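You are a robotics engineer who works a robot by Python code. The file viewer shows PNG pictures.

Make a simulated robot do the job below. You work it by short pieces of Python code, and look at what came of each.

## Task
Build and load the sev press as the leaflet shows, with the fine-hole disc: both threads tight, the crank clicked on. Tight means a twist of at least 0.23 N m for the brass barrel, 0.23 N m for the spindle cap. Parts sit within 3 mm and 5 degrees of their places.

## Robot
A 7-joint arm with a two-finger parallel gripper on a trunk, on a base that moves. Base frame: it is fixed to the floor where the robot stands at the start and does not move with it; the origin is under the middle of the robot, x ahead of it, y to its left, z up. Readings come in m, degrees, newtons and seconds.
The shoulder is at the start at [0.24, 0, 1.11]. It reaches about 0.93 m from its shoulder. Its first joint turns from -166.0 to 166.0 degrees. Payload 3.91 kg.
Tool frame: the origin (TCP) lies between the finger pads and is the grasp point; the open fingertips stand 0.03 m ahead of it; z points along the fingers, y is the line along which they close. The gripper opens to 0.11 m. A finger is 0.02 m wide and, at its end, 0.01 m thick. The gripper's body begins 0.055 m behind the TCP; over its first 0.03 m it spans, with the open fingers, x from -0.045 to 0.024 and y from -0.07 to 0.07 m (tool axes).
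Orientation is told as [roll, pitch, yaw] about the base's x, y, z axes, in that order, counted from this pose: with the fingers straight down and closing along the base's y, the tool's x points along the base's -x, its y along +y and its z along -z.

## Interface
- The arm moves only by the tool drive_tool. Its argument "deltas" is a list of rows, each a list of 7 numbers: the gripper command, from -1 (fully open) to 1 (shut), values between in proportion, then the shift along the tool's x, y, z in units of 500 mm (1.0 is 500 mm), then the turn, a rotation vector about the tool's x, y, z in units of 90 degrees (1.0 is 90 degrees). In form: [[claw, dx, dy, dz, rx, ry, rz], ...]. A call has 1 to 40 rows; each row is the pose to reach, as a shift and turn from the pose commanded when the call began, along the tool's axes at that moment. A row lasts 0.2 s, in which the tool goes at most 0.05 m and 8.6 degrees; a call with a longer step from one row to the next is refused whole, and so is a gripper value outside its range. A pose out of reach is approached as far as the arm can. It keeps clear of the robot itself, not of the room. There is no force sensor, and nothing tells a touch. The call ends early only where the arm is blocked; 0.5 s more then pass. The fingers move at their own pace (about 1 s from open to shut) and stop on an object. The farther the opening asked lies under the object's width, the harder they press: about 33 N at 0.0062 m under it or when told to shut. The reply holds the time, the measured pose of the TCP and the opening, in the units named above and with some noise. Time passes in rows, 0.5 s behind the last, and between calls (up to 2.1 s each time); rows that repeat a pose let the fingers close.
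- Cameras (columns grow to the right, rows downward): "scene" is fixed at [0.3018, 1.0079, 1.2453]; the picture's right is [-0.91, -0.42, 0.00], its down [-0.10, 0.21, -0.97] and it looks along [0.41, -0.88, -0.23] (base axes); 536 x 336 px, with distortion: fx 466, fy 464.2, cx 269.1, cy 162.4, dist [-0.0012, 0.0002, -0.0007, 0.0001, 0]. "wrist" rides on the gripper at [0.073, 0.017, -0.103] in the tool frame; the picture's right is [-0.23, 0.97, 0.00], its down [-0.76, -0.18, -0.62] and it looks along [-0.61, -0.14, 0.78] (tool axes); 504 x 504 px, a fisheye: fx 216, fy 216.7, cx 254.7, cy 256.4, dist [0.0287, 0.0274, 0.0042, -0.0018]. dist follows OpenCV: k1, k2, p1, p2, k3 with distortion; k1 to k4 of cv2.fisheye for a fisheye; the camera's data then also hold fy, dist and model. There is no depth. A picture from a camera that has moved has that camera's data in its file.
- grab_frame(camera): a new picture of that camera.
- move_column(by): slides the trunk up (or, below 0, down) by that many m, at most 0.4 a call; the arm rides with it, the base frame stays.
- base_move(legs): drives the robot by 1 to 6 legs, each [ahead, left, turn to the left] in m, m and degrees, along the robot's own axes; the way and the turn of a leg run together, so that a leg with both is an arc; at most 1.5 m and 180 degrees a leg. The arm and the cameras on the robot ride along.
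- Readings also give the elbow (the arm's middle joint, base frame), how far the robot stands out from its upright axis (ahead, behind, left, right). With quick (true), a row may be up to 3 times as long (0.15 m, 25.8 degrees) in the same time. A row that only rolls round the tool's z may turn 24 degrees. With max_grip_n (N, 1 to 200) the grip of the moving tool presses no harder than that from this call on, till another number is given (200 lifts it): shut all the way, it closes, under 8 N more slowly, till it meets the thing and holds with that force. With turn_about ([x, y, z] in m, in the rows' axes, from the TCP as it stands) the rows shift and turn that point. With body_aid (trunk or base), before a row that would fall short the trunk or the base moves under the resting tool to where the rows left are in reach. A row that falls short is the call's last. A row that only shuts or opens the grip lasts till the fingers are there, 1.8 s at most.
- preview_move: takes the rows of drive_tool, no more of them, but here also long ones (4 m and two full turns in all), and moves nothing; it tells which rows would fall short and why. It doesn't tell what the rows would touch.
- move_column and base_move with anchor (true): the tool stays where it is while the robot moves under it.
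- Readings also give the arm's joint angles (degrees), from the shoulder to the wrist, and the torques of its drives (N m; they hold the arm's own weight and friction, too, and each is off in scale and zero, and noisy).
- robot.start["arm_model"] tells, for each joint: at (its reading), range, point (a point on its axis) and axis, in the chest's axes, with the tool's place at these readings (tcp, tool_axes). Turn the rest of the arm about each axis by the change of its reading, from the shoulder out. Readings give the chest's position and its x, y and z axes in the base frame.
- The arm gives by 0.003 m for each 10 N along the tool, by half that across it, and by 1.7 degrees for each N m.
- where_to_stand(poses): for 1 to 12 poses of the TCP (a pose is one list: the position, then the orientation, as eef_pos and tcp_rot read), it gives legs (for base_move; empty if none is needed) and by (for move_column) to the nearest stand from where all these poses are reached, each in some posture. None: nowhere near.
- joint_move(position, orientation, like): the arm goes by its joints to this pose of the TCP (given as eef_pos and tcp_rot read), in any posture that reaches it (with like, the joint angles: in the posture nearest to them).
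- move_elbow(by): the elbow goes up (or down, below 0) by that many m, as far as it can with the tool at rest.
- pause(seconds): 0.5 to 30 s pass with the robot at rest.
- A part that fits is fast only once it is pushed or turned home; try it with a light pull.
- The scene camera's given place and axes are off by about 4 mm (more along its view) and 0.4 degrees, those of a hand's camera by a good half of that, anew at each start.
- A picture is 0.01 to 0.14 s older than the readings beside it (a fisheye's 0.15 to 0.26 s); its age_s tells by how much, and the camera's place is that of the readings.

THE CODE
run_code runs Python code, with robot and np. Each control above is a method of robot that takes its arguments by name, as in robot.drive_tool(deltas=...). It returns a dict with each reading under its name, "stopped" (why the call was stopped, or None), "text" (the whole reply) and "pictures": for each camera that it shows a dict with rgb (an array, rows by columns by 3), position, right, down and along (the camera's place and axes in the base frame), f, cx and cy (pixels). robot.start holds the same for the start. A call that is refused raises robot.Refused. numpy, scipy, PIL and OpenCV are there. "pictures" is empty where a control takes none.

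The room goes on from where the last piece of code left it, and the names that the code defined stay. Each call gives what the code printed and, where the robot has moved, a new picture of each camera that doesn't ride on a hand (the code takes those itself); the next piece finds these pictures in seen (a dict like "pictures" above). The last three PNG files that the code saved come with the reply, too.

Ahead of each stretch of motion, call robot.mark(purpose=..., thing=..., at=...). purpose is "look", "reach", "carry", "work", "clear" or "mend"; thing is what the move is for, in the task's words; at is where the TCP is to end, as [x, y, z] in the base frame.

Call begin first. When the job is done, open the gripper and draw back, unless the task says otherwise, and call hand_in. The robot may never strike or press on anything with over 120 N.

Request:
begin()

```text
The code runs in /workdir/runs/start0.
clock: 0.0
eef_pos: [0.5552, 0.0026, 1.2047]
tcp_rot: [0.0, 0.0, 0.1]
opening: 0.11
joint angles: [-66.2, 110.9, 50.8, 117.2, 51.0, 111.2, 113.9]
joint torques: [0.56, 10.94, -6.89, -3.95, 0.0, 0.09, 0.08]
elbow: [0.4007, 0.2896, 1.2566]
trunk travel left (down, up): [-0.625, 0.057]
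robot x, y, heading: [0.0005, 0.0027, -0.2]
stands out: [0.603, 0.34, 0.354, 0.34]
chest position: [0.1395, -0.0009, 1.1095]
chest axes: [[1.0, 0.0, 0.0], [0.0, 1.0, 0.0], [0.0, 0.0, 1.0]]
at 0 s; pictures: scene
```

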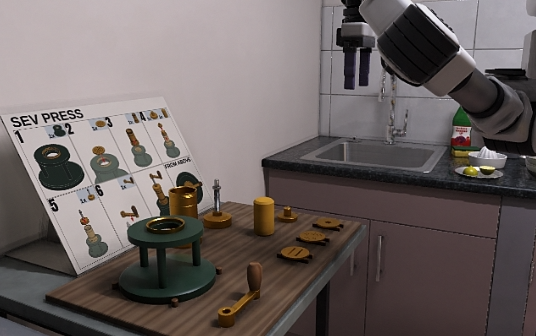

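```python
from PIL import Image
import cv2, json
print({k:v for k,v in robot.start.items() if k not in('pictures','text')})
s=robot.grab_frame(camera='scene'); w=robot.grab_frame(camera='wrist')
print(s['text']); print(w['text'])
for r in (s,w):
    for k,p in r['pictures'].items():
        print(k,{a:b for a,b in p.items() if a!='rgb'})
im=s['pictures']['scene']['rgb']
Image.fromarray(im).resize((1608,1008),Image.LANCZOS).save('s.png')
Image.fromarray(im[90:285,0:210]).resize((1260,1170),Image.LANCZOS).save('leaf.png')
Image.fromarray(w['pictures']['wrist']['rgb']).resize((1008,1008),Image.LANCZOS).save('w.png')
```

```text
{'stopped': None, 'clock': 0.0, 'eef_pos': [0.5552, 0.0026, 1.2047], 'tcp_rot': [0.0, 0.0, 0.1], 'opening': 0.11, 'joint angles': [-66.2, 110.9, 50.8, 117.2, 51.0, 111.2, 113.9], 'joint torques': [0.56, 10.94, -6.89, -3.95, 0.0, 0.09, 0.08], 'elbow': [0.4007, 0.2896, 1.2566], 'trunk travel left (down, up)': [-0.625, 0.057], 'robot x, y, heading': [0.0005, 0.0027, -0.2], 'stands out': [0.603, 0.34, 0.354, 0.34], 'chest position': [0.1395, -0.0009, 1.1095], 'chest axes': [[1.0, 0.0, 0.0], [0.0, 1.0, 0.0], [0.0, 0.0, 1.0]], 'arm_model': {'at': [-66.24, 110.88, 50.83, 117.21, 51.0, 111.22, 113.95], 'range': [[-164.0, 164.0], [-66.0, 124.0], [-147.0, 147.0], [2.0, 147.0], [-164.0, 164.0], [-115.0, 115.0], [-172.0, 172.0]], 'point': [[0.1, 0.0, 0.1], [0.1, 0.0, 0.0], [0.1407, 0.0924, 0.0385], [0.2574, 0.2895, 0.1491], [0.3227, 0.2099, 0.2115], [0.4153, 0.0013, 0.3001], [0.4154, 0.0013, 0.2301]], 'axis': [[0.0, 0.0, -1.0], [0.9152, -0.403, 0.0], [0.3765, 0.8551, 0.3564], [0.6894, -0.0016, -0.7244], [0.3783, -0.852, 0.3619], [0.914, 0.4058, 0.0001], [0.0001, 0.0, -1.0]], 'slides': [False, False, False, False, False, False, False], 'tcp': [0.4154, 0.0013, 0.0951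], 'tool_axes': [[-1.0, 0.0001, -0.0001], [0.0001, 1.0, 0.0], [0.0001, 0.0, -1.0]]}}
taken
taken
scene {'position': array([0.3018, 1.0079, 1.2453]), 'right': array([-0.9086, -0.4177,  0.    ]), 'down': array([-0.0968,  0.2105, -0.9728]), 'along': array([ 0.4063, -0.8839, -0.2317]), 'f': 466.0, 'cx': 269.1, 'cy': 162.4, 'fy': 464.2, 'dist': array([-0.0012,  0.0002, -0.0007,  0.0001,  0.    ]), 'model': 'radial', 'age_s': 0.037}
wrist {'position': array([0.4833, 0.0181, 1.3086]), 'right': array([ 2.263e-01,  9.740e-01, -5.000e-04]), 'down': array([ 0.7608, -0.1764,  0.6244]), 'along': array([ 0.6081, -0.1417, -0.781 ]), 'f': 216.0, 'cx': 254.7, 'cy': 256.4, 'fy': 216.7, 'dist': array([ 0.0287,  0.0274,  0.0042, -0.0018]), 'model': 'fisheye', 'age_s': 0.212}
at 0 s; pictures: s.png, leaf.png, w.png
```

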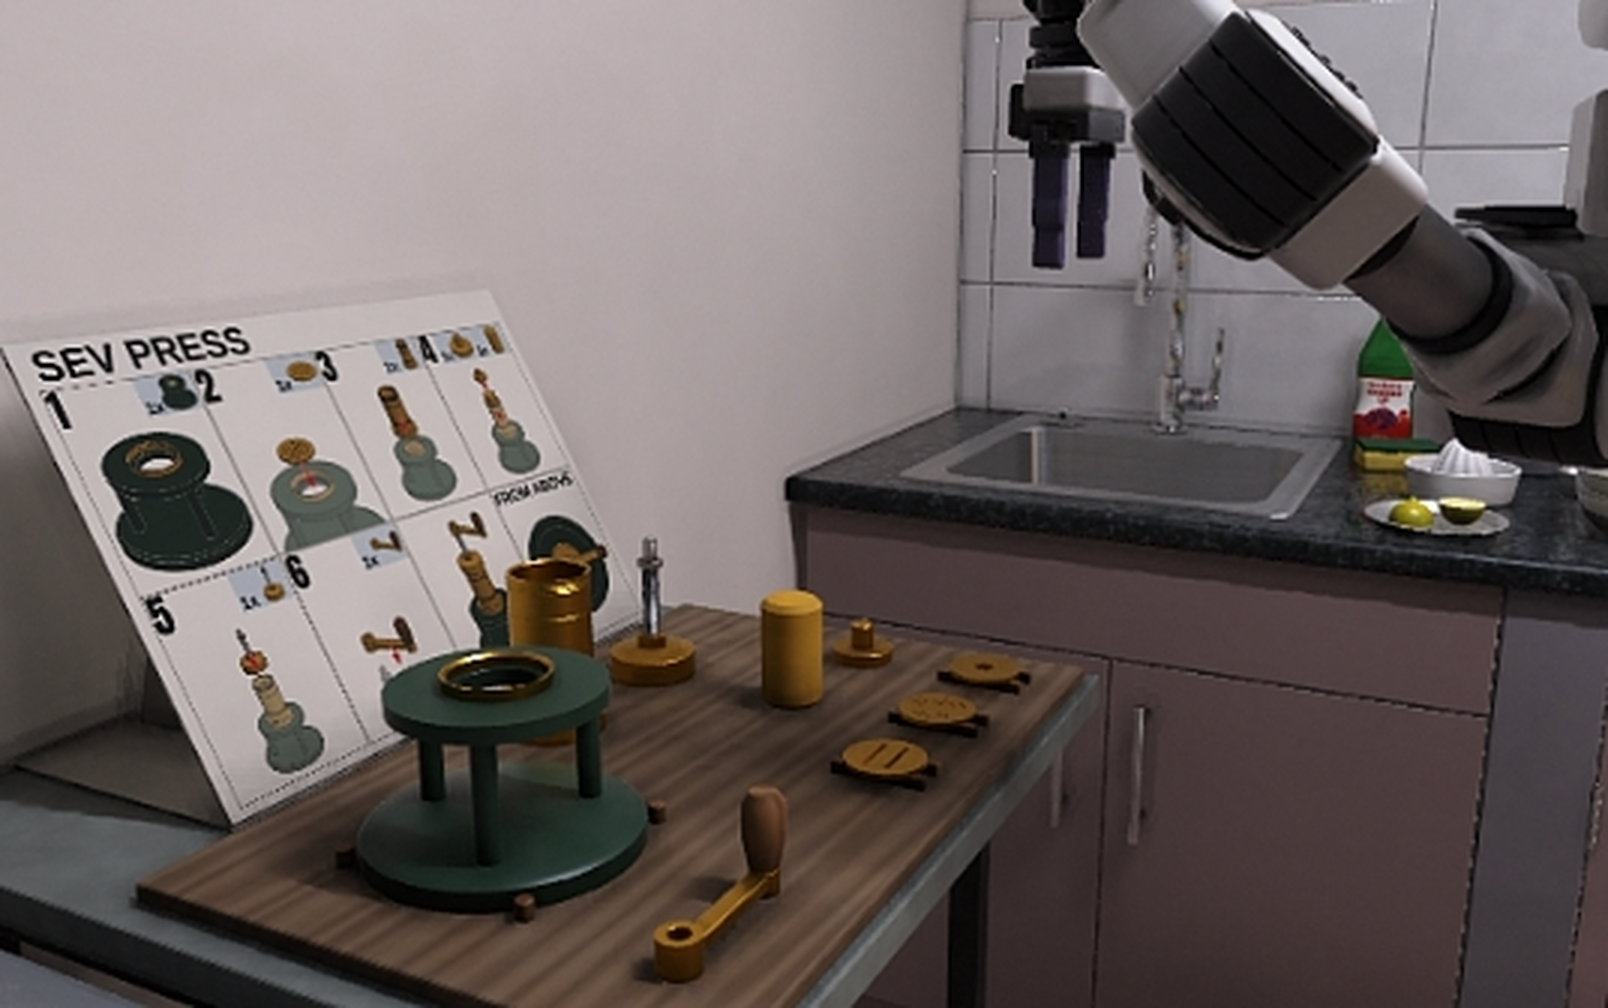

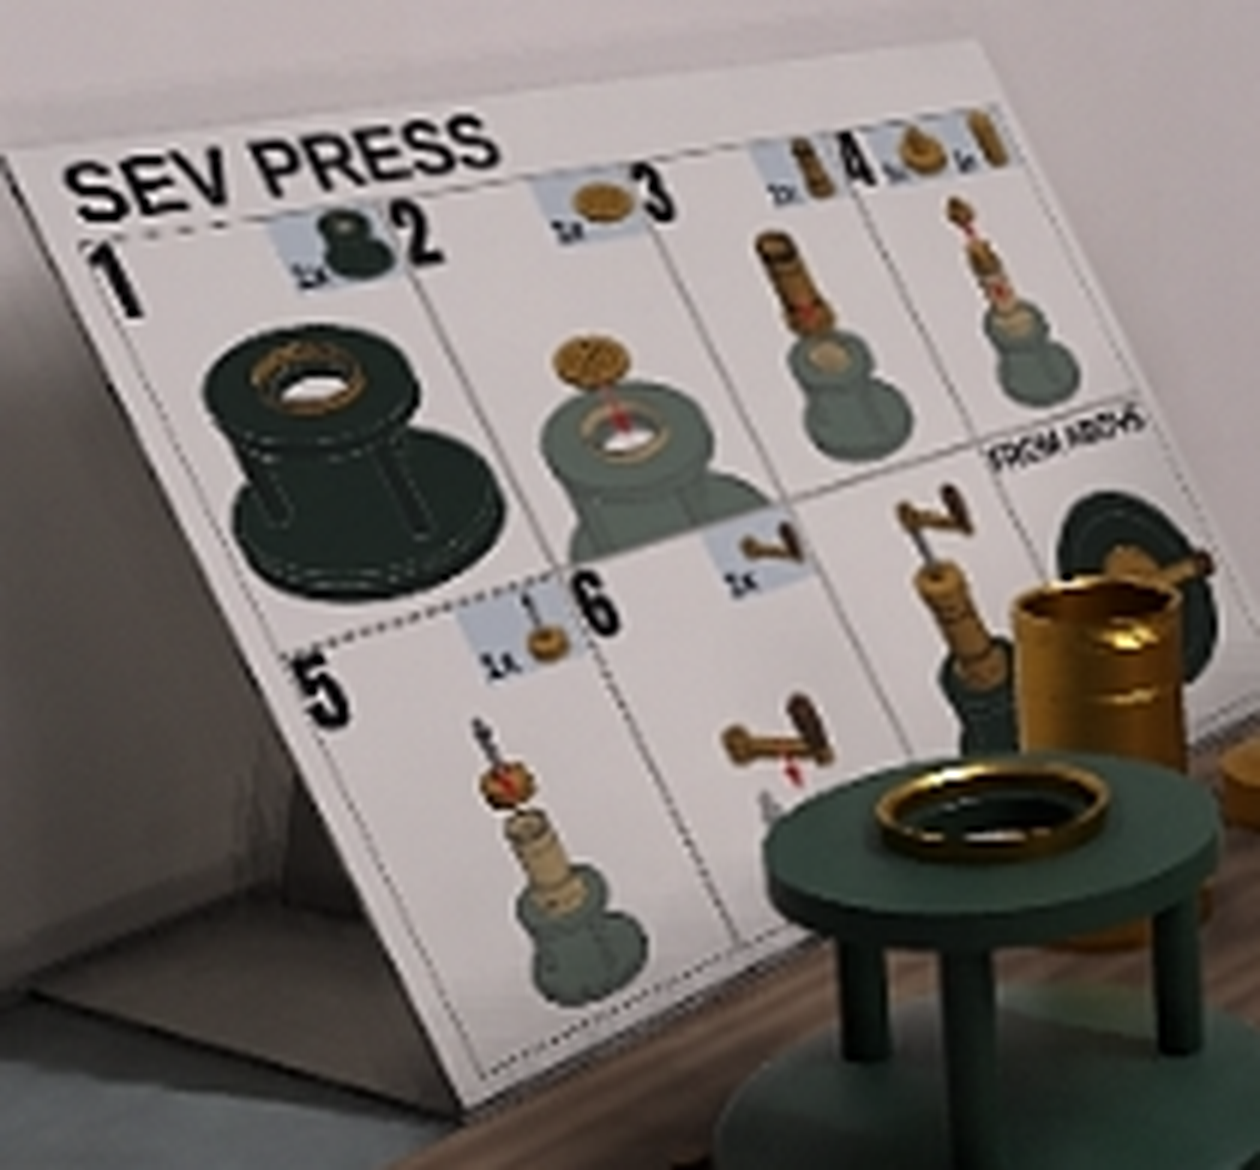

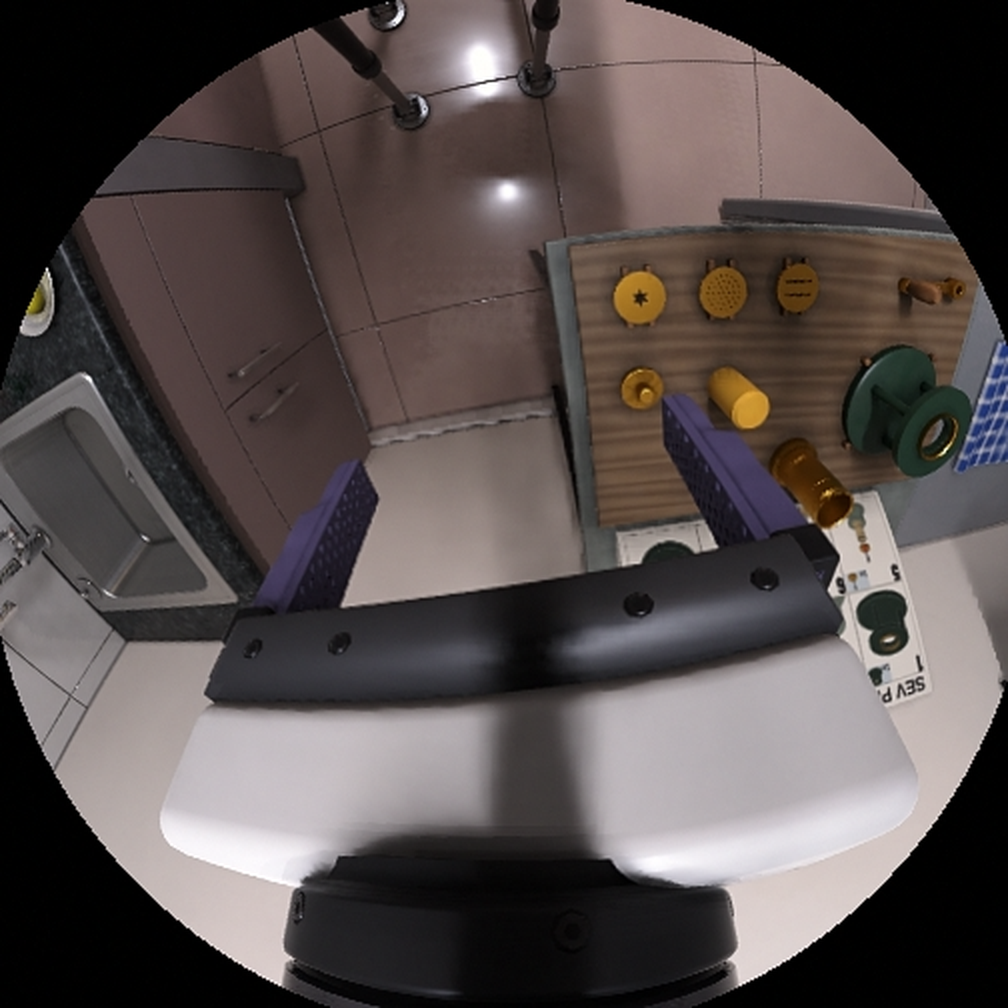

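```python
from scipy.spatial.transform import Rotation as Rot
from scipy.optimize import least_squares
from PIL import ImageDraw
def grab(cam,n=6):
    ps=[robot.grab_frame(camera=cam)['pictures'][cam] for i in range(n)]
    p=dict(ps[-1]); p['rgb']=np.mean([q['rgb'].astype(float) for q in ps],0).round().astype(np.uint8)
    for k in ('position','right','down','along'):
        p[k]=np.mean([np.array(q[k],float) for q in ps],0)
    return p
def camR(p):
    M=np.array([p['right'],p['down'],p['along']],float)
    u,s_,vt=np.linalg.svd(M); return u@vt
def proj(p,X):
    X=np.atleast_2d(np.array(X,float)); c=(X-p['position'])@camR(p).T
    d=p['dist']
    if p['model']=='fisheye':
        r=np.hypot(c[:,0],c[:,1]); th=np.arctan2(r,c[:,2])
        td=th*(1+d[0]*th**2+d[1]*th**4+d[2]*th**6+d[3]*th**8)
        x=c[:,0]/np.maximum(r,1e-12)*td; y=c[:,1]/np.maximum(r,1e-12)*td
    else:
        a=c[:,0]/c[:,2]; b=c[:,1]/c[:,2]; r2=a*a+b*b
        k=1+d[0]*r2+d[1]*r2*r2+d[4]*r2**3
        x=a*k+2*d[2]*a*b+d[3]*(r2+2*a*a); y=b*k+d[2]*(r2+2*b*b)+2*d[3]*a*b
    return np.stack([x*p['f']+p['cx'],y*p['fy']+p['cy']],1)
def ray(p,uv):
    uv=np.atleast_2d(np.array(uv,float)); x=(uv[:,0]-p['cx'])/p['f']; y=(uv[:,1]-p['cy'])/p['fy']; d=p['dist']
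    if p['model']=='fisheye':
        td=np.hypot(x,y); th=td.copy()
        for i in range(30):
            f=th*(1+d[0]*th**2+d[1]*th**4+d[2]*th**6+d[3]*th**8)-td
            th-=f/(1+3*d[0]*th**2+5*d[1]*th**4+7*d[2]*th**6+9*d[3]*th**8)
        c=np.stack([x/np.maximum(td,1e-12)*np.sin(th),y/np.maximum(td,1e-12)*np.sin(th),np.cos(th)],1)
    else:
        a,b=x.copy(),y.copy()
        for i in range(10):
            r2=a*a+b*b;k=1+d[0]*r2+d[1]*r2*r2
            a,b=(x-2*d[2]*a*b-d[3]*(r2+2*a*a))/k,(y-d[2]*(r2+2*b*b)-2*d[3]*a*b)/k
        c=np.stack([a,b,np.ones_like(a)],1); c/=np.linalg.norm(c,axis=1)[:,None]
    return c@camR(p)
def onz(p,uv,z):
    r=ray(p,uv); return p['position']+r*((z-p['position'][2])/r[:,2])[:,None]
def tri(obs):
    A=np.zeros((3,3));b=np.zeros(3)
    for p,uv in obs:
        r=ray(p,uv)[0];M=np.eye(3)-np.outer(r,r);A+=M;b+=M@p['position']
    X=np.linalg.solve(A,b)
    return X,[np.round(proj(p,X)[0]-uv,1) for p,uv in obs]
def crop(p,box,sc,name,curves=(),pts=(),gam=1.0,grid=10):
    x0,y0,x1,y1=box
    a=p['rgb']
    if gam!=1: a=(255*(a/255.)**gam).astype(np.uint8)
    im=Image.fromarray(a).crop(box).resize(((x1-x0)*sc,(y1-y0)*sc),Image.BICUBIC); d=ImageDraw.Draw(im)
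    f=lambda uv:((uv[0]-x0+.5)*sc,(uv[1]-y0+.5)*sc)
    if grid:
        for u in range(-(-x0//grid)*grid,x1,grid):
            d.line([f((u,y0-1)),(f((u,0))[0],8)],fill='cyan'); d.text((f((u,0))[0]+2,8),str(u),fill='cyan')
        for v in range(-(-y0//grid)*grid,y1,grid):
            d.line([f((x0-1,v)),(8,f((0,v))[1])],fill='cyan'); d.text((10,f((0,v))[1]-5),str(v),fill='cyan')
    cols=['red','lime','cyan','magenta','white','blue']
    for i,c in enumerate(curves):
        for q in proj(p,c):
            x,y=f(q); d.ellipse([x-1,y-1,x+1,y+1],fill=cols[i%6])
    for q in pts:
        x,y=f(q); d.line([x-4,y,x+4,y],fill='red'); d.line([x,y-4,x,y+4],fill='red')
    if name: im.save(name)
    return im
def circ(c,r,n=48):
    t=np.linspace(0,2*np.pi,n,endpoint=False); return np.array(c)+r*np.stack([np.cos(t),np.sin(t),0*t],1)
S0=grab('scene',12); W0=grab('wrist',12)
crop(S0,(105,165,245,325),8,'a.png',gam=.7)
crop(S0,(230,180,370,280),9,'b.png',gam=.7)
crop(W0,(290,110,500,290),6,'c.png',gam=.7)
```

```text
at 0 s; pictures: a.png, b.png, c.png
```

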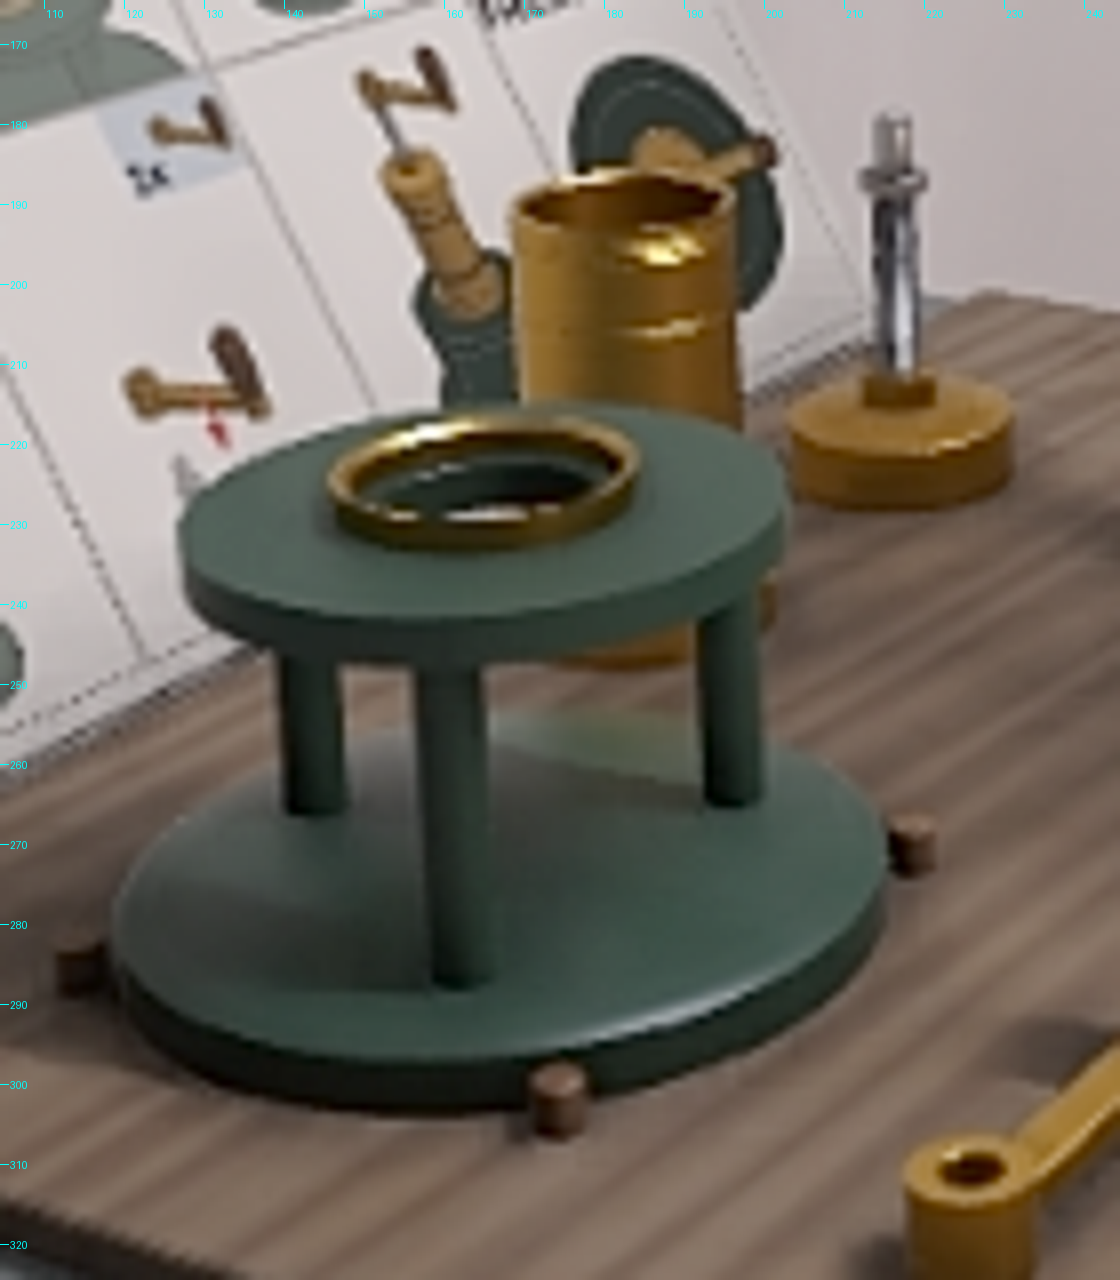

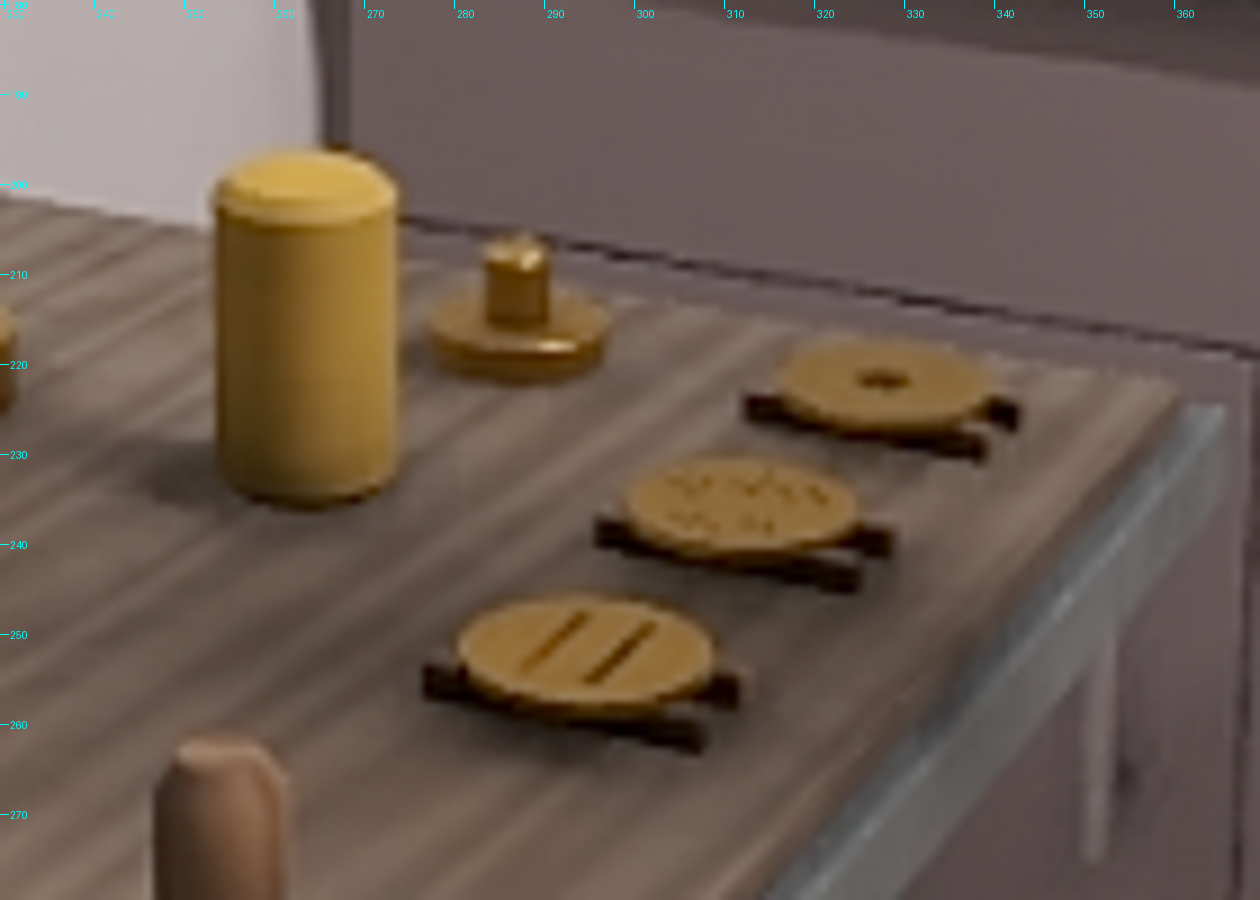

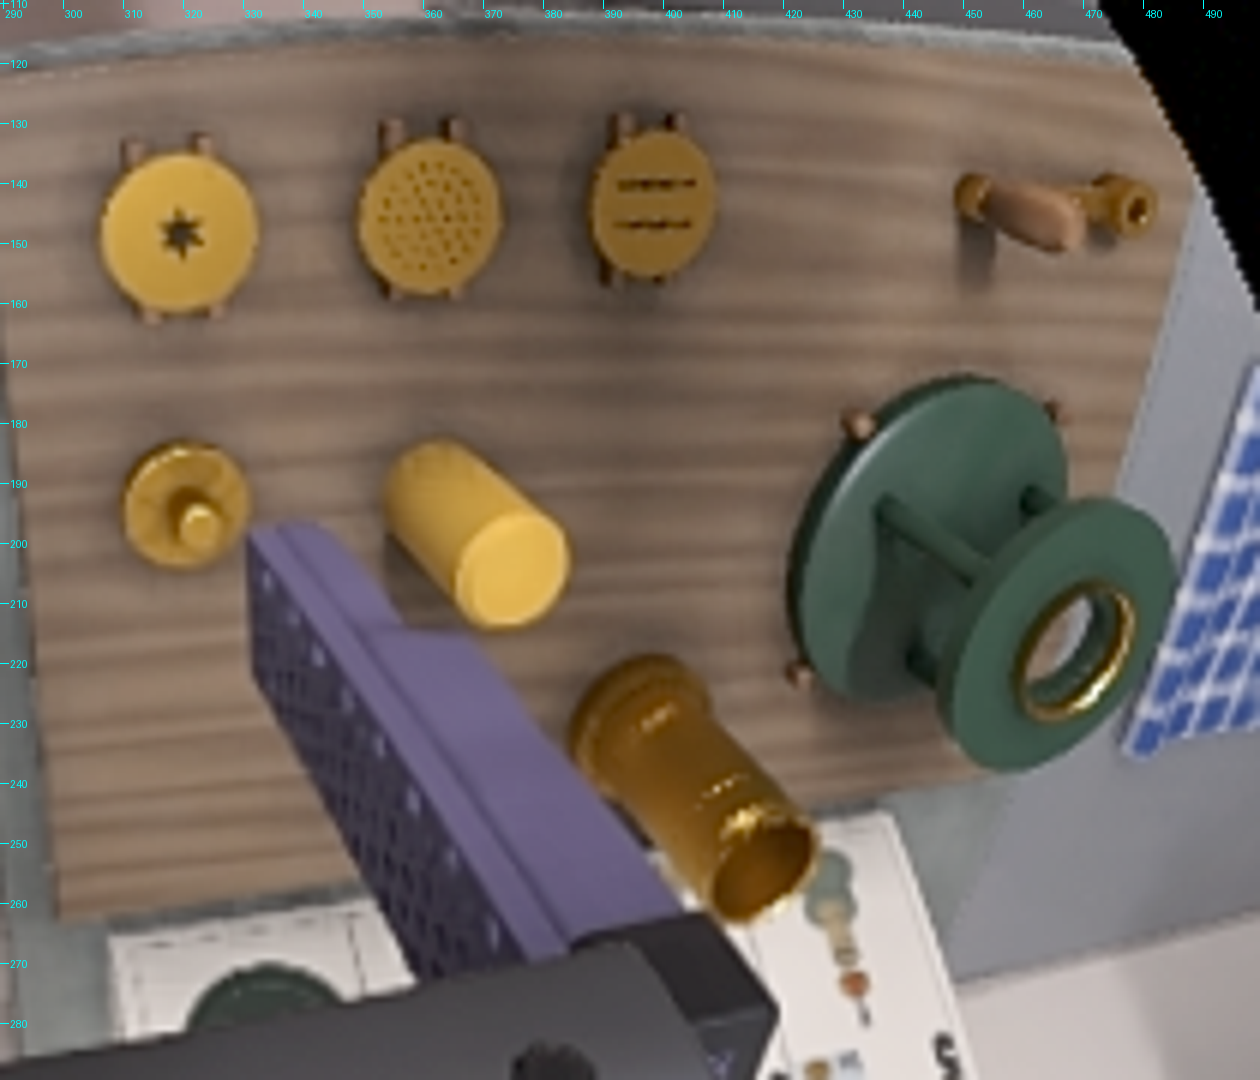

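```python
def c2(box,sc,x,y): return np.array([box[0]+x/sc-.5,box[1]+y/sc-.5])
A=lambda x,y:c2((105,165),8,x,y);B=lambda x,y:c2((230,180),9,x,y);C=lambda x,y:c2((290,110),6,x,y)
P={'star':(B(883,380),C(181,234)),'fine':(B(742,503),C(430,216)),'slot':(B(586,650),C(654,204)),
'knob':(B(517,247),C(200,527)),'dough':(B(307,178),C(514,569)),'barrel':(A(622,199),C(762,868)),'ring':(A(484,470),C(1078,653)),
'peg1':(A(912,829),C(859,425)),'peg2':(A(558,1078),C(1058,409)),'hub':(A(972,1167),C(1136,210)),'handle':(B(222,750),C(1065,226)),
'bcorner':(B(1178,385),None)}
for k,(a,b) in P.items():
    if b is None: continue
    X,e=tri([(S0,a),(W0,b)]);print(k,X.round(4),e)
# leaflet
src=np.float32([[1,115],[163,96],[215,212],[77,275]])
dst=np.float32([[0,0],[1400,0],[1400,1000],[0,1000]])
H=cv2.getPerspectiveTransform(src,dst)
Image.fromarray(cv2.warpPerspective(S0['rgb'],H,(1400,1000),flags=cv2.INTER_CUBIC)).save('leaf.png')
```

```text
star [0.5769 0.1203 0.8982] [array([-0.9, -0.3]), array([-0.4, -1. ])]
fine [0.5812 0.2051 0.8984] [array([-0.9, -0.3]), array([-0.3, -0.9])]
slot [0.5836 0.2903 0.8987] [array([-1. , -0.4]), array([-0.3, -0.9])]
knob [0.6717 0.1131 0.9153] [array([-0.6, -0.4]), array([-0.3, -0.7])]
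dough [0.6826 0.2077 0.959 ] [array([-0.4, -0.3]), array([-0.2, -0.5])]
barrel [0.8027 0.3113 0.993 ] [array([-0.3, -0.4]), array([-0.2, -0.4])]
ring [0.7358 0.4543 0.9854] [array([-0.6, -0.6]), array([-0.2, -0.5])]
peg1 [0.6759 0.398  0.8962] [array([-0.8, -0.6]), array([-0.2, -0.6])]
peg2 [0.6794 0.5131 0.8967] [array([0.2, 0.2]), array([0.1, 0.2])]
hub [0.5908 0.5213 0.9068] [array([-1. , -0.6]), array([-0.2, -0.7])]
handle [0.5873 0.4413 0.9418] [array([-0.5, -0.3]), array([-0.1, -0.4])]
at 0 s; pictures: leaf.png
```

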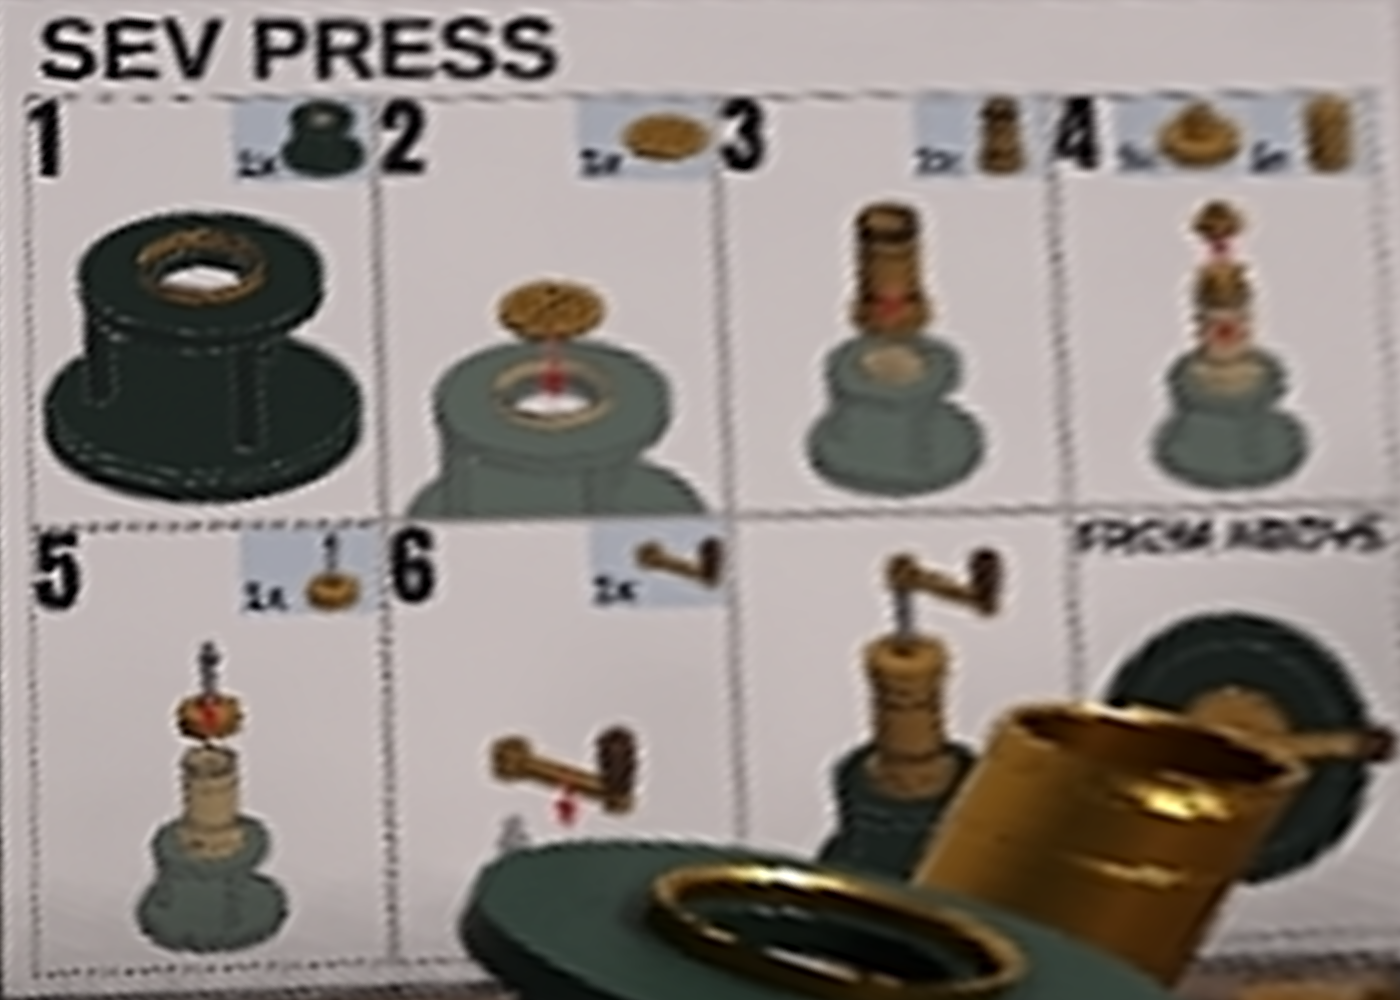

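```python
for z in (0,0.4,0.8): print('strip',z,onz(W0,[[361,100],[470,107],[361,111]],z).round(3).tolist())
print('board corner',tri([(S0,B(1178,385)),(W0,[284.5,123.5])]))
zb=0.886
print('cap base front',onz(S0,A(903,510),zb), 'cap top centre', onz(S0,A(900,408),zb+0.02))
print('table edge',onz(W0,[[272,121],[400,112]],0.875))
print('leaflet base',onz(S0,[[77,275],[215,212]],0.875))
capc=onz(S0,A(900,408),zb+0.02)[0]
crop(S0,(195,170,245,235),16,'a.png',[circ(capc,.03),circ(capc-[0,0,.02],.03),circ(capc+[0,0,.07],.005),circ(capc+[0,0,.05],.008)],gam=.7)
crop(S0,(205,250,285,335),12,'b.png',gam=.7)
print(robot.where_to_stand(poses=[[0.736,0.454,1.26,0,0,0],[0.736,0.454,1.02,0,0,0],[0.80,0.12,0.93,0,0,0],[0.58,0.205,0.925,0,0,0],[0.59,0.52,0.925,0,0,0]])['text'])
```

```text
strip 0 [[0.526, 0.632, 0.0], [0.569, 1.502, 0.0], [0.591, 0.627, 0.0]]
strip 0.4 [[0.513, 0.445, 0.4], [0.543, 1.048, 0.4], [0.558, 0.441, 0.4]]
strip 0.8 [[0.5, 0.257, 0.8], [0.517, 0.595, 0.8], [0.525, 0.255, 0.8]]
board corner (array([0.5209969 , 0.06403118, 0.88613137]), [array([-1. , -0.2]), array([-0.4, -1.1])])
cap base front [[0.78131122 0.22309829 0.886     ]] cap top centre [[0.7932642  0.20362441 0.906     ]]
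table edge [[0.5149889  0.0435569  0.875     ]
 [0.52490459 0.30924759 0.875     ]]
leaflet base [[0.90128669 0.48532208 0.875     ]
 [0.85499822 0.1111803  0.875     ]]
legs: [[0.075, 0.3, 0.0]]
by: 0.0
at 0 s; pictures: scene, a.png, b.png
```

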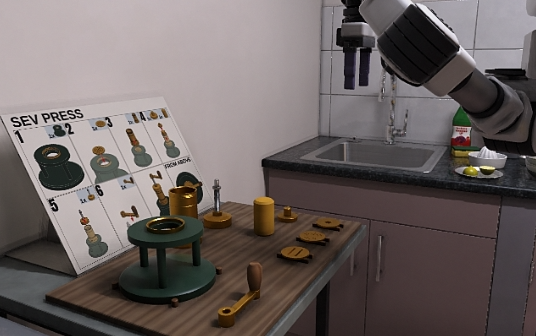

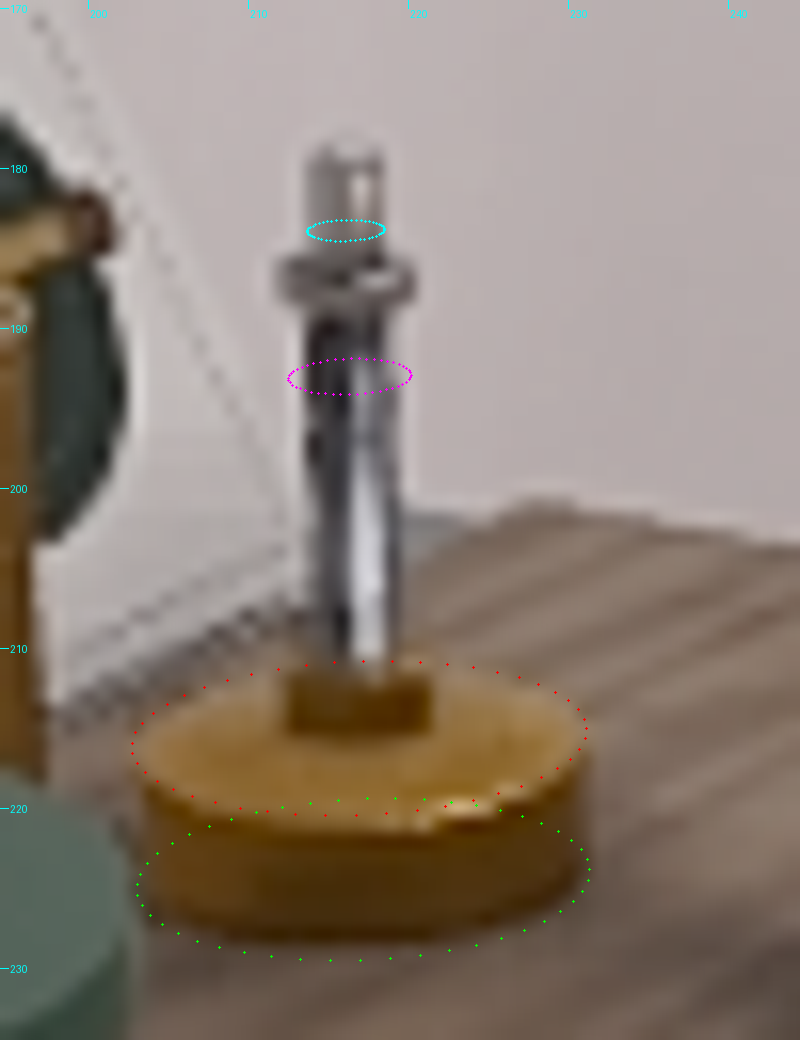

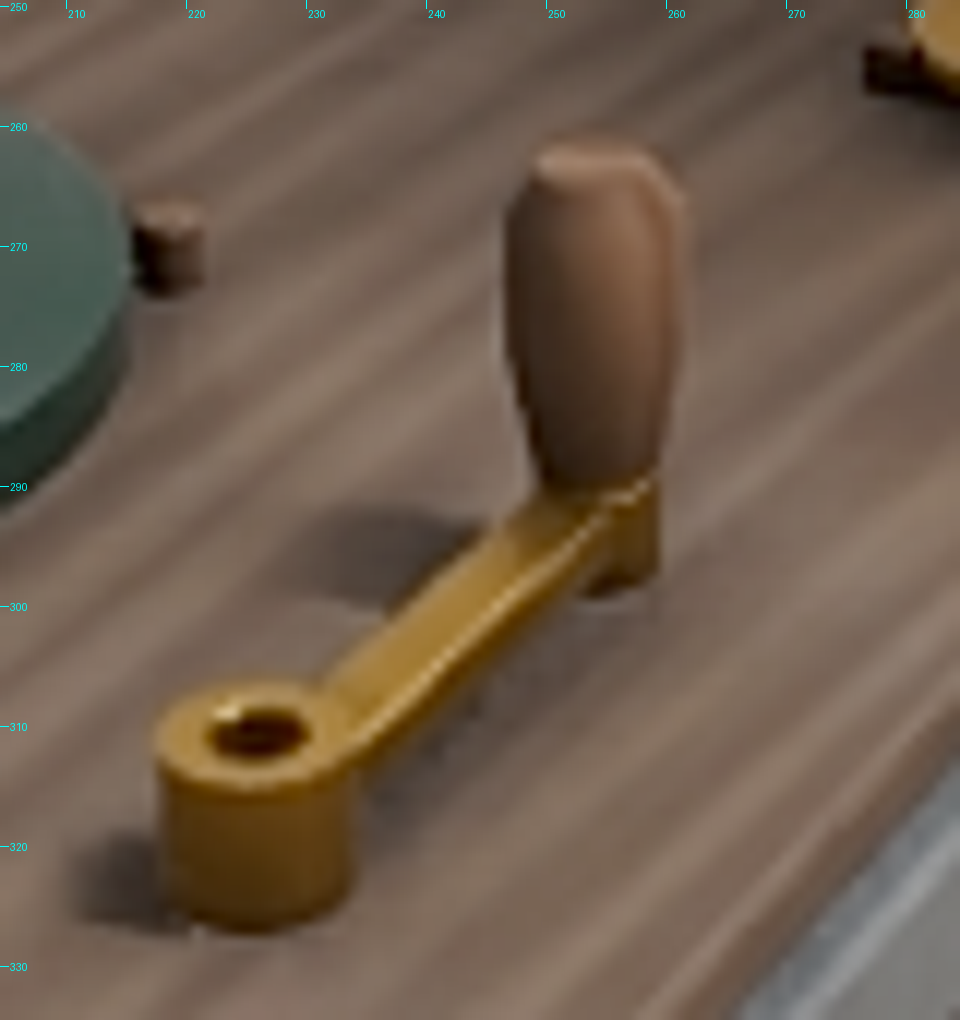

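```python
robot.mark(purpose='reach',thing='fine-hole disc',at=[0.595,0.222,1.205])
r=robot.base_move(legs=[[0.04,0.22,0]])
print(r['text'])
S1=grab('scene',8); W1=grab('wrist',10)
crop(W1,(0,0,504,504),2,'w.png',grid=50)
crop(W1,(180,110,440,300),5,'c.png',gam=.7)
```

```text
clock: 2.2
eef_pos: [0.5964, 0.2209, 1.2045]
tcp_rot: [-0.1, 0.0, 0.1]
opening: 0.11
joint angles: [-66.2, 110.9, 50.8, 117.2, 51.0, 111.2, 114.0]
joint torques: [0.77, 11.24, -6.8, -3.82, 0.0, 0.06, 0.07]
elbow: [0.4401, 0.5076, 1.2571]
trunk travel left (down, up): [-0.625, 0.057]
robot x, y, heading: [0.0443, 0.219, 0.1]
stands out: [0.604, 0.34, 0.355, 0.34]
chest position: [0.1816, 0.2193, 1.1108]
chest axes: [[1.0, -0.0001, -0.0004], [0.0001, 1.0, -0.0004], [0.0004, 0.0004, 1.0]]
at 2 s; pictures: scene, w.png, c.png
```

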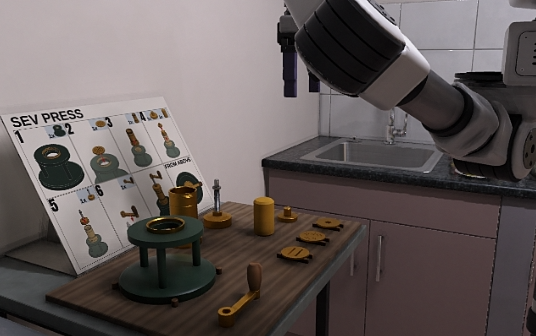

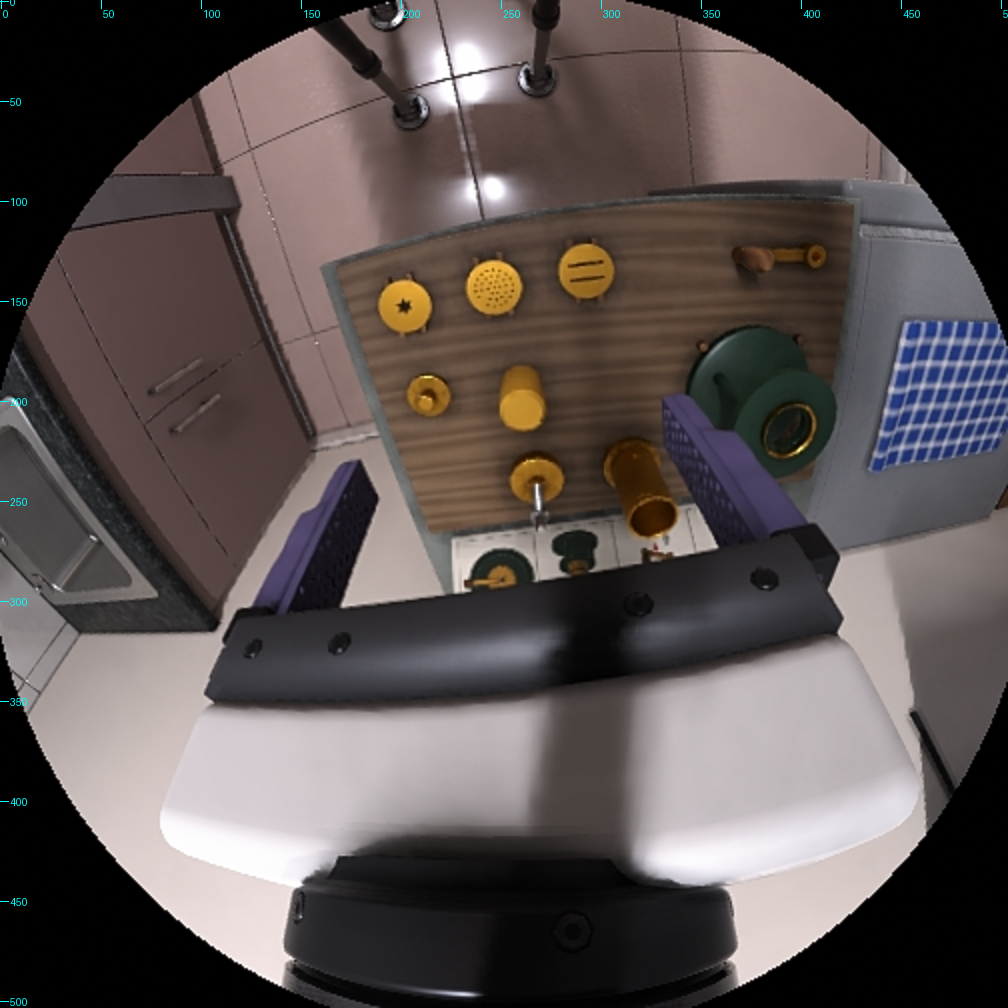

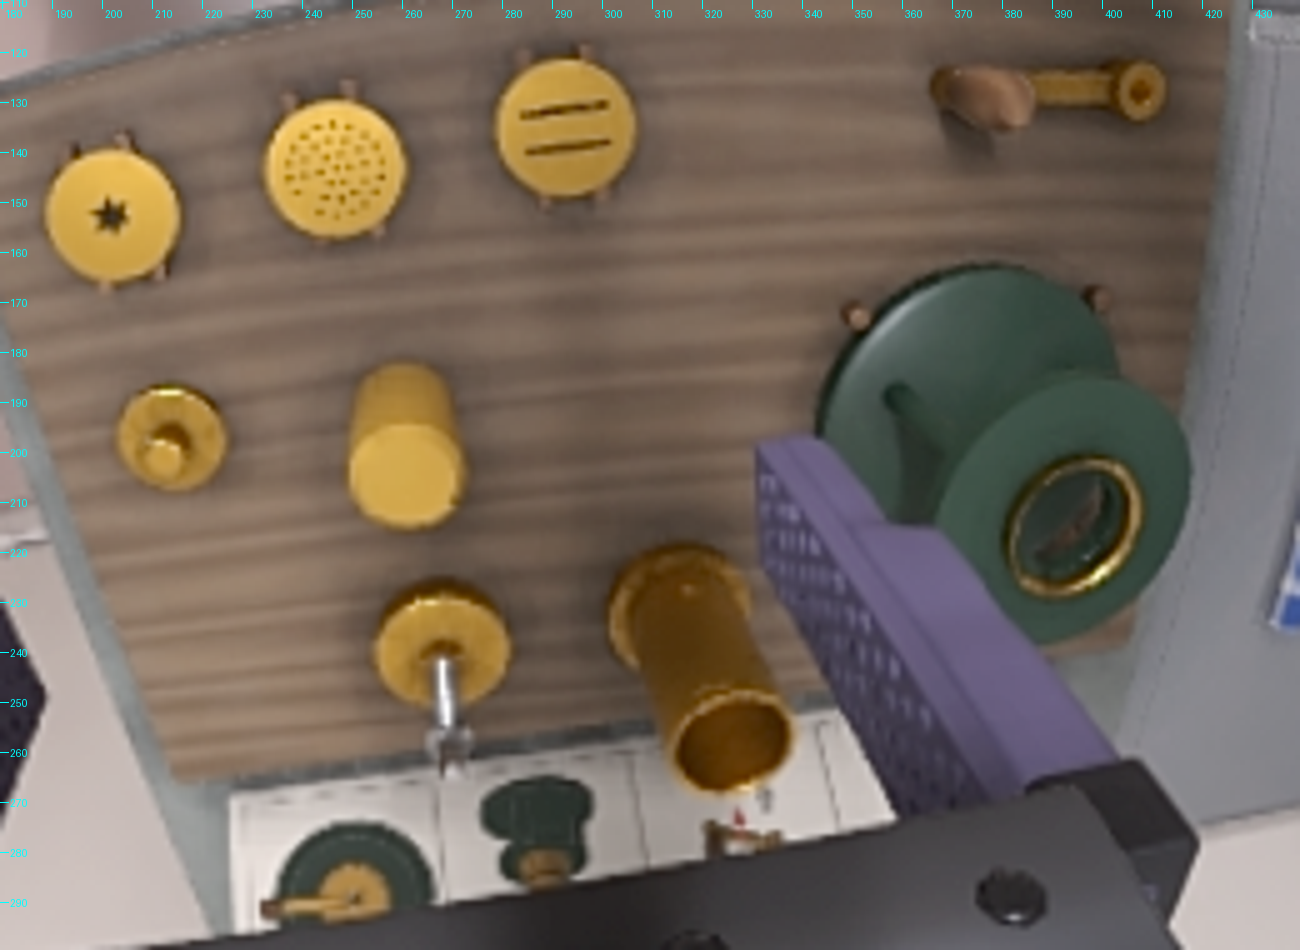

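```python
g=robot.grab_frame(camera='wrist'); print(g.keys())
ps=[robot.grab_frame(camera='wrist')['pictures']['wrist'] for i in range(6)]
for p in ps: print(p['position'],p['right'],p['down'],p['along'])
D=lambda x,y:c2((180,110),5,x,y)
Q={'star':D(112,215),'fine':D(336,168),'slot':D(566,127),'knob':D(165,456),'dough':D(407,475),'barrel':D(731,742),'ring':D(1076,527),'peg1':D(857,317),'peg2':D(1101,297),'hub':D(1141,90),'handle':D(1015,100)}
for k in Q:
    X,e=tri([(W0,P[k][1]),(W1,Q[k])]);X2,e2=tri([(S0,P[k][0]),(W1,Q[k])]);print(k,X.round(4),e,X2.round(4),e2)
print('cap',tri([(S0,c2((195,170),16,360,742)),(W1,D(443,651))]), tri([(S0,c2((195,170),16,345,152)),(W1,D(452,768))]))
```

```text
dict_keys(['stopped', 'text', 'taken', 'pictures'])
[0.5242 0.2394 1.3083] [ 0.2286  0.9735 -0.0022] [ 0.7614 -0.1773  0.6235] [ 0.6067 -0.1442 -0.7818]
[0.5242 0.2394 1.3083] [ 0.2286  0.9735 -0.0022] [ 0.7614 -0.1773  0.6235] [ 0.6067 -0.1442 -0.7818]
[0.5242 0.2394 1.3083] [ 0.2286  0.9735 -0.0022] [ 0.7614 -0.1773  0.6235] [ 0.6067 -0.1442 -0.7818]
[0.5242 0.2394 1.3083] [ 0.2286  0.9735 -0.0022] [ 0.7614 -0.1773  0.6235] [ 0.6067 -0.1442 -0.7818]
[0.5242 0.2394 1.3083] [ 0.2286  0.9735 -0.0022] [ 0.7614 -0.1773  0.6235] [ 0.6067 -0.1442 -0.7818]
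[0.5242 0.2394 1.3083] [ 0.2286  0.9735 -0.0022] [ 0.7614 -0.1773  0.6235] [ 0.6067 -0.1442 -0.7818]
star [0.5795 0.1223 0.8925] [array([ 0. , -0.3]), array([0. , 0.3])] [0.576  0.1238 0.899 ] [array([-1. , -0.1]), array([-0.6, -0.9])]
fine [0.5845 0.2091 0.891 ] [array([ 0. , -0.2]), array([0. , 0.2])] [0.5806 0.2091 0.8997] [array([-1.2, -0.2]), array([-0.7, -1.1])]
slot [0.5867 0.2953 0.8925] [array([ 0. , -0.1]), array([0. , 0.2])] [0.583  0.2936 0.8999] [array([-1.3, -0.3]), array([-0.6, -1.2])]
knob [0.6761 0.1153 0.9085] [array([-0. , -0.3]), array([0. , 0.3])] [0.6705 0.1176 0.9166] [array([-0.9, -0.3]), array([-0.5, -0.8])]
dough [0.6873 0.2117 0.9524] [array([ 0. , -0.1]), array([0. , 0.1])] [0.6815 0.2119 0.9606] [array([-0.8, -0.4]), array([-0.5, -0.9])]
barrel [0.8073 0.3154 0.9893] [array([-0. , -0.1]), array([0. , 0.1])] [0.8013 0.3138 0.9939] [array([-0.5, -0.4]), array([-0.3, -0.6])]
ring [0.7405 0.4612 0.9814] [array([ 0. , -0.1]), array([-0. ,  0.1])] [0.7348 0.4564 0.9866] [array([-0.9, -0.8]), array([-0.4, -0.9])]
peg1 [0.6806 0.405  0.8898] [array([-0.,  0.]), array([ 0., -0.])] [0.6752 0.4008 0.8977] [array([-1.3, -0.6]), array([-0.5, -1.1])]
peg2 [0.6857 0.527  0.8848] [array([-0.1,  0.4]), array([ 0. , -0.4])] [0.6793 0.516  0.8995] [array([-1. , -0.6]), array([-0.4, -0.7])]
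hub [0.5945 0.532  0.8993] [array([-0.,  0.]), array([ 0., -0.])] [0.5904 0.5239 0.9085] [array([-1.8, -0.7]), array([-0.5, -1.2])]
handle [0.5908 0.455  0.9306] [array([ 0.1, -0.3]), array([-0. ,  0.4])] [0.5859 0.4463 0.9445] [array([-1.2, -0.4]), array([-0.4, -1. ])]
cap (array([0.79411435, 0.20514803, 0.90653243]), [array([-0.7, -0.4]), array([-0.4, -0.7])]) (array([0.79367344, 0.20503501, 0.98797638]), [array([-0.6, -0.5]), array([-0.3, -0.7])])
at 2 s; pictures: none, as the robot has not moved
```

```python
R0=np.diag([-1.,1,-1])
def Rof(rpy): return Rot.from_euler('xyz',rpy,degrees=True).as_matrix()@R0
def gcmd(o): return float(np.clip(1-2*o/0.11,-1,1))
class St: pass
st=St(); st.p=np.array([0.5962,0.2210,1.2047]); st.rpy=np.array([0,0,0.1]); st.o=0.11; st.last=r; LOG=[]
def rows_for(poses):
    Rc=Rof(st.rpy); rows=[]
    for p,rpy,o in poses:
        d=Rc.T@(np.array(p)-st.p)/0.5
        rv=Rot.from_matrix(Rc.T@Rof(rpy)).as_rotvec(degrees=True)
        # keep the long way round for rolls beyond 180
        dy=rpy[2]-st.rpy[2]
        if abs(dy)>179 and np.linalg.norm(rv)>1e-6:
            ax=rv/np.linalg.norm(rv); c=[rv,rv-360*ax,rv+360*ax]
            rv=min(c,key=lambda v:abs(v[2]+dy))
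        rows.append([gcmd(o),*map(float,d),*map(float,rv/90)])
    return rows
def plan(wps,v=0.04,w=8.0,blend=0.02,ease=True):
    # wps: (pos,rpy or yaw,opening); None keeps the value. v m/row, w deg/row
    K=[np.r_[st.p,st.rpy,st.o]]
    for p,a,o in wps:
        q=K[-1].copy()
        if p is not None:q[:3]=p
        if a is not None:
            if np.isscalar(a): q[5]=a
            else: q[3:6]=a
        if o is not None:q[6]=o
        K.append(q)
    K=np.array(K)
    L=np.maximum(np.maximum(np.linalg.norm(np.diff(K[:,:3],axis=0),axis=1)/v,np.linalg.norm(np.diff(K[:,3:6],axis=0),axis=1)/w),1e-3)
    s=np.r_[0,np.cumsum(L)]; T=s[-1]
    f=lambda u:np.stack([np.interp(u,s,K[:,i]) for i in range(7)],-1)
    n=int(np.ceil(T+(1.5 if ease else 0))); n=max(n,1)
    wt=np.ones(n)
    if ease and n>=4: wt[0]=.55;wt[-1]=.35;wt[-2]=.75
    while (wt/wt.sum()*T).max()>1.0001: wt=np.insert(wt,len(wt)//2,1)
    u=np.cumsum(wt)/wt.sum()*T; out=[]
    for x in u:
        h=min(blend/v,x,T-x); q=f(np.linspace(x-h,x+h,11)).mean(0); out.append((q[:3],q[3:6],q[6]))
    return out
def show(r):
    print('t',r['clock'],'pos',r['eef_pos'],'rot',r['tcp_rot'],'open',r['opening'],'stopped',r['stopped'])
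    print('  err mm',((np.array(r['eef_pos'])-st.p)*1e3).round(1),'q',r['joint angles'],'tau',r['joint torques'],'trunk',r['trunk travel left (down, up)'])
def run(poses,**kw):
    r=robot.drive_tool(deltas=rows_for(poses),**kw)
    st.p,st.rpy,st.o=np.array(poses[-1][0],float),np.array(poses[-1][1],float),poses[-1][2]
    st.last=r; LOG.append((st.p.copy(),st.rpy.copy(),st.o,{k:v for k,v in r.items() if k!='pictures'}))
    show(r)
    if r['stopped']: print(r['text'])
    return r
def go(wps,v=0.04,w=8.0,blend=0.02,**kw): return run(plan(wps,v,w,blend),**kw)
def prev(wps,**k): print(robot.preview_move(deltas=rows_for(plan(wps,**k)))['text'])
def look(n=10):
    p=grab('wrist',n); p['tcp']=np.array(st.last['eef_pos']); p['rot']=np.array(st.last['tcp_rot']); p['open']=st.last['opening']; p['cmd']=(st.p.copy(),st.rpy.copy()); return p
W0.update(tcp=np.array(robot.start['eef_pos']),rot=np.array(robot.start['tcp_rot']),open=0.11)
W1.update(tcp=np.array(r['eef_pos']),rot=np.array(r['tcp_rot']),open=0.11)
wp=[([0.583,0.208,0.968],0,0.068)]
prev(wp)
robot.mark(purpose='reach',thing='fine-hole disc',at=[0.583,0.208,0.968])
r=go(wp)
W2=look(); S2=grab('scene',8)
crop(W2,(0,0,504,504),2,'w.png',grid=50)
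crop(W2,(165,130,335,250),8,'c.png',gam=.7)
```

```text
every row is in reach
t 4.6 pos [0.5821, 0.2079, 0.9682] rot [0.0, 0.1, 0.2] open 0.0731 stopped None
  err mm [-0.9 -0.1  0.2] q [-69.4, 98.7, 80.8, 140.7, 77.3, 89.1, 108.0] tau [0.93, 10.74, -7.2, -1.54, 0.04, 0.05, 0.03] trunk [-0.625, 0.057]
at 5 s; pictures: scene, w.png, c.png
```

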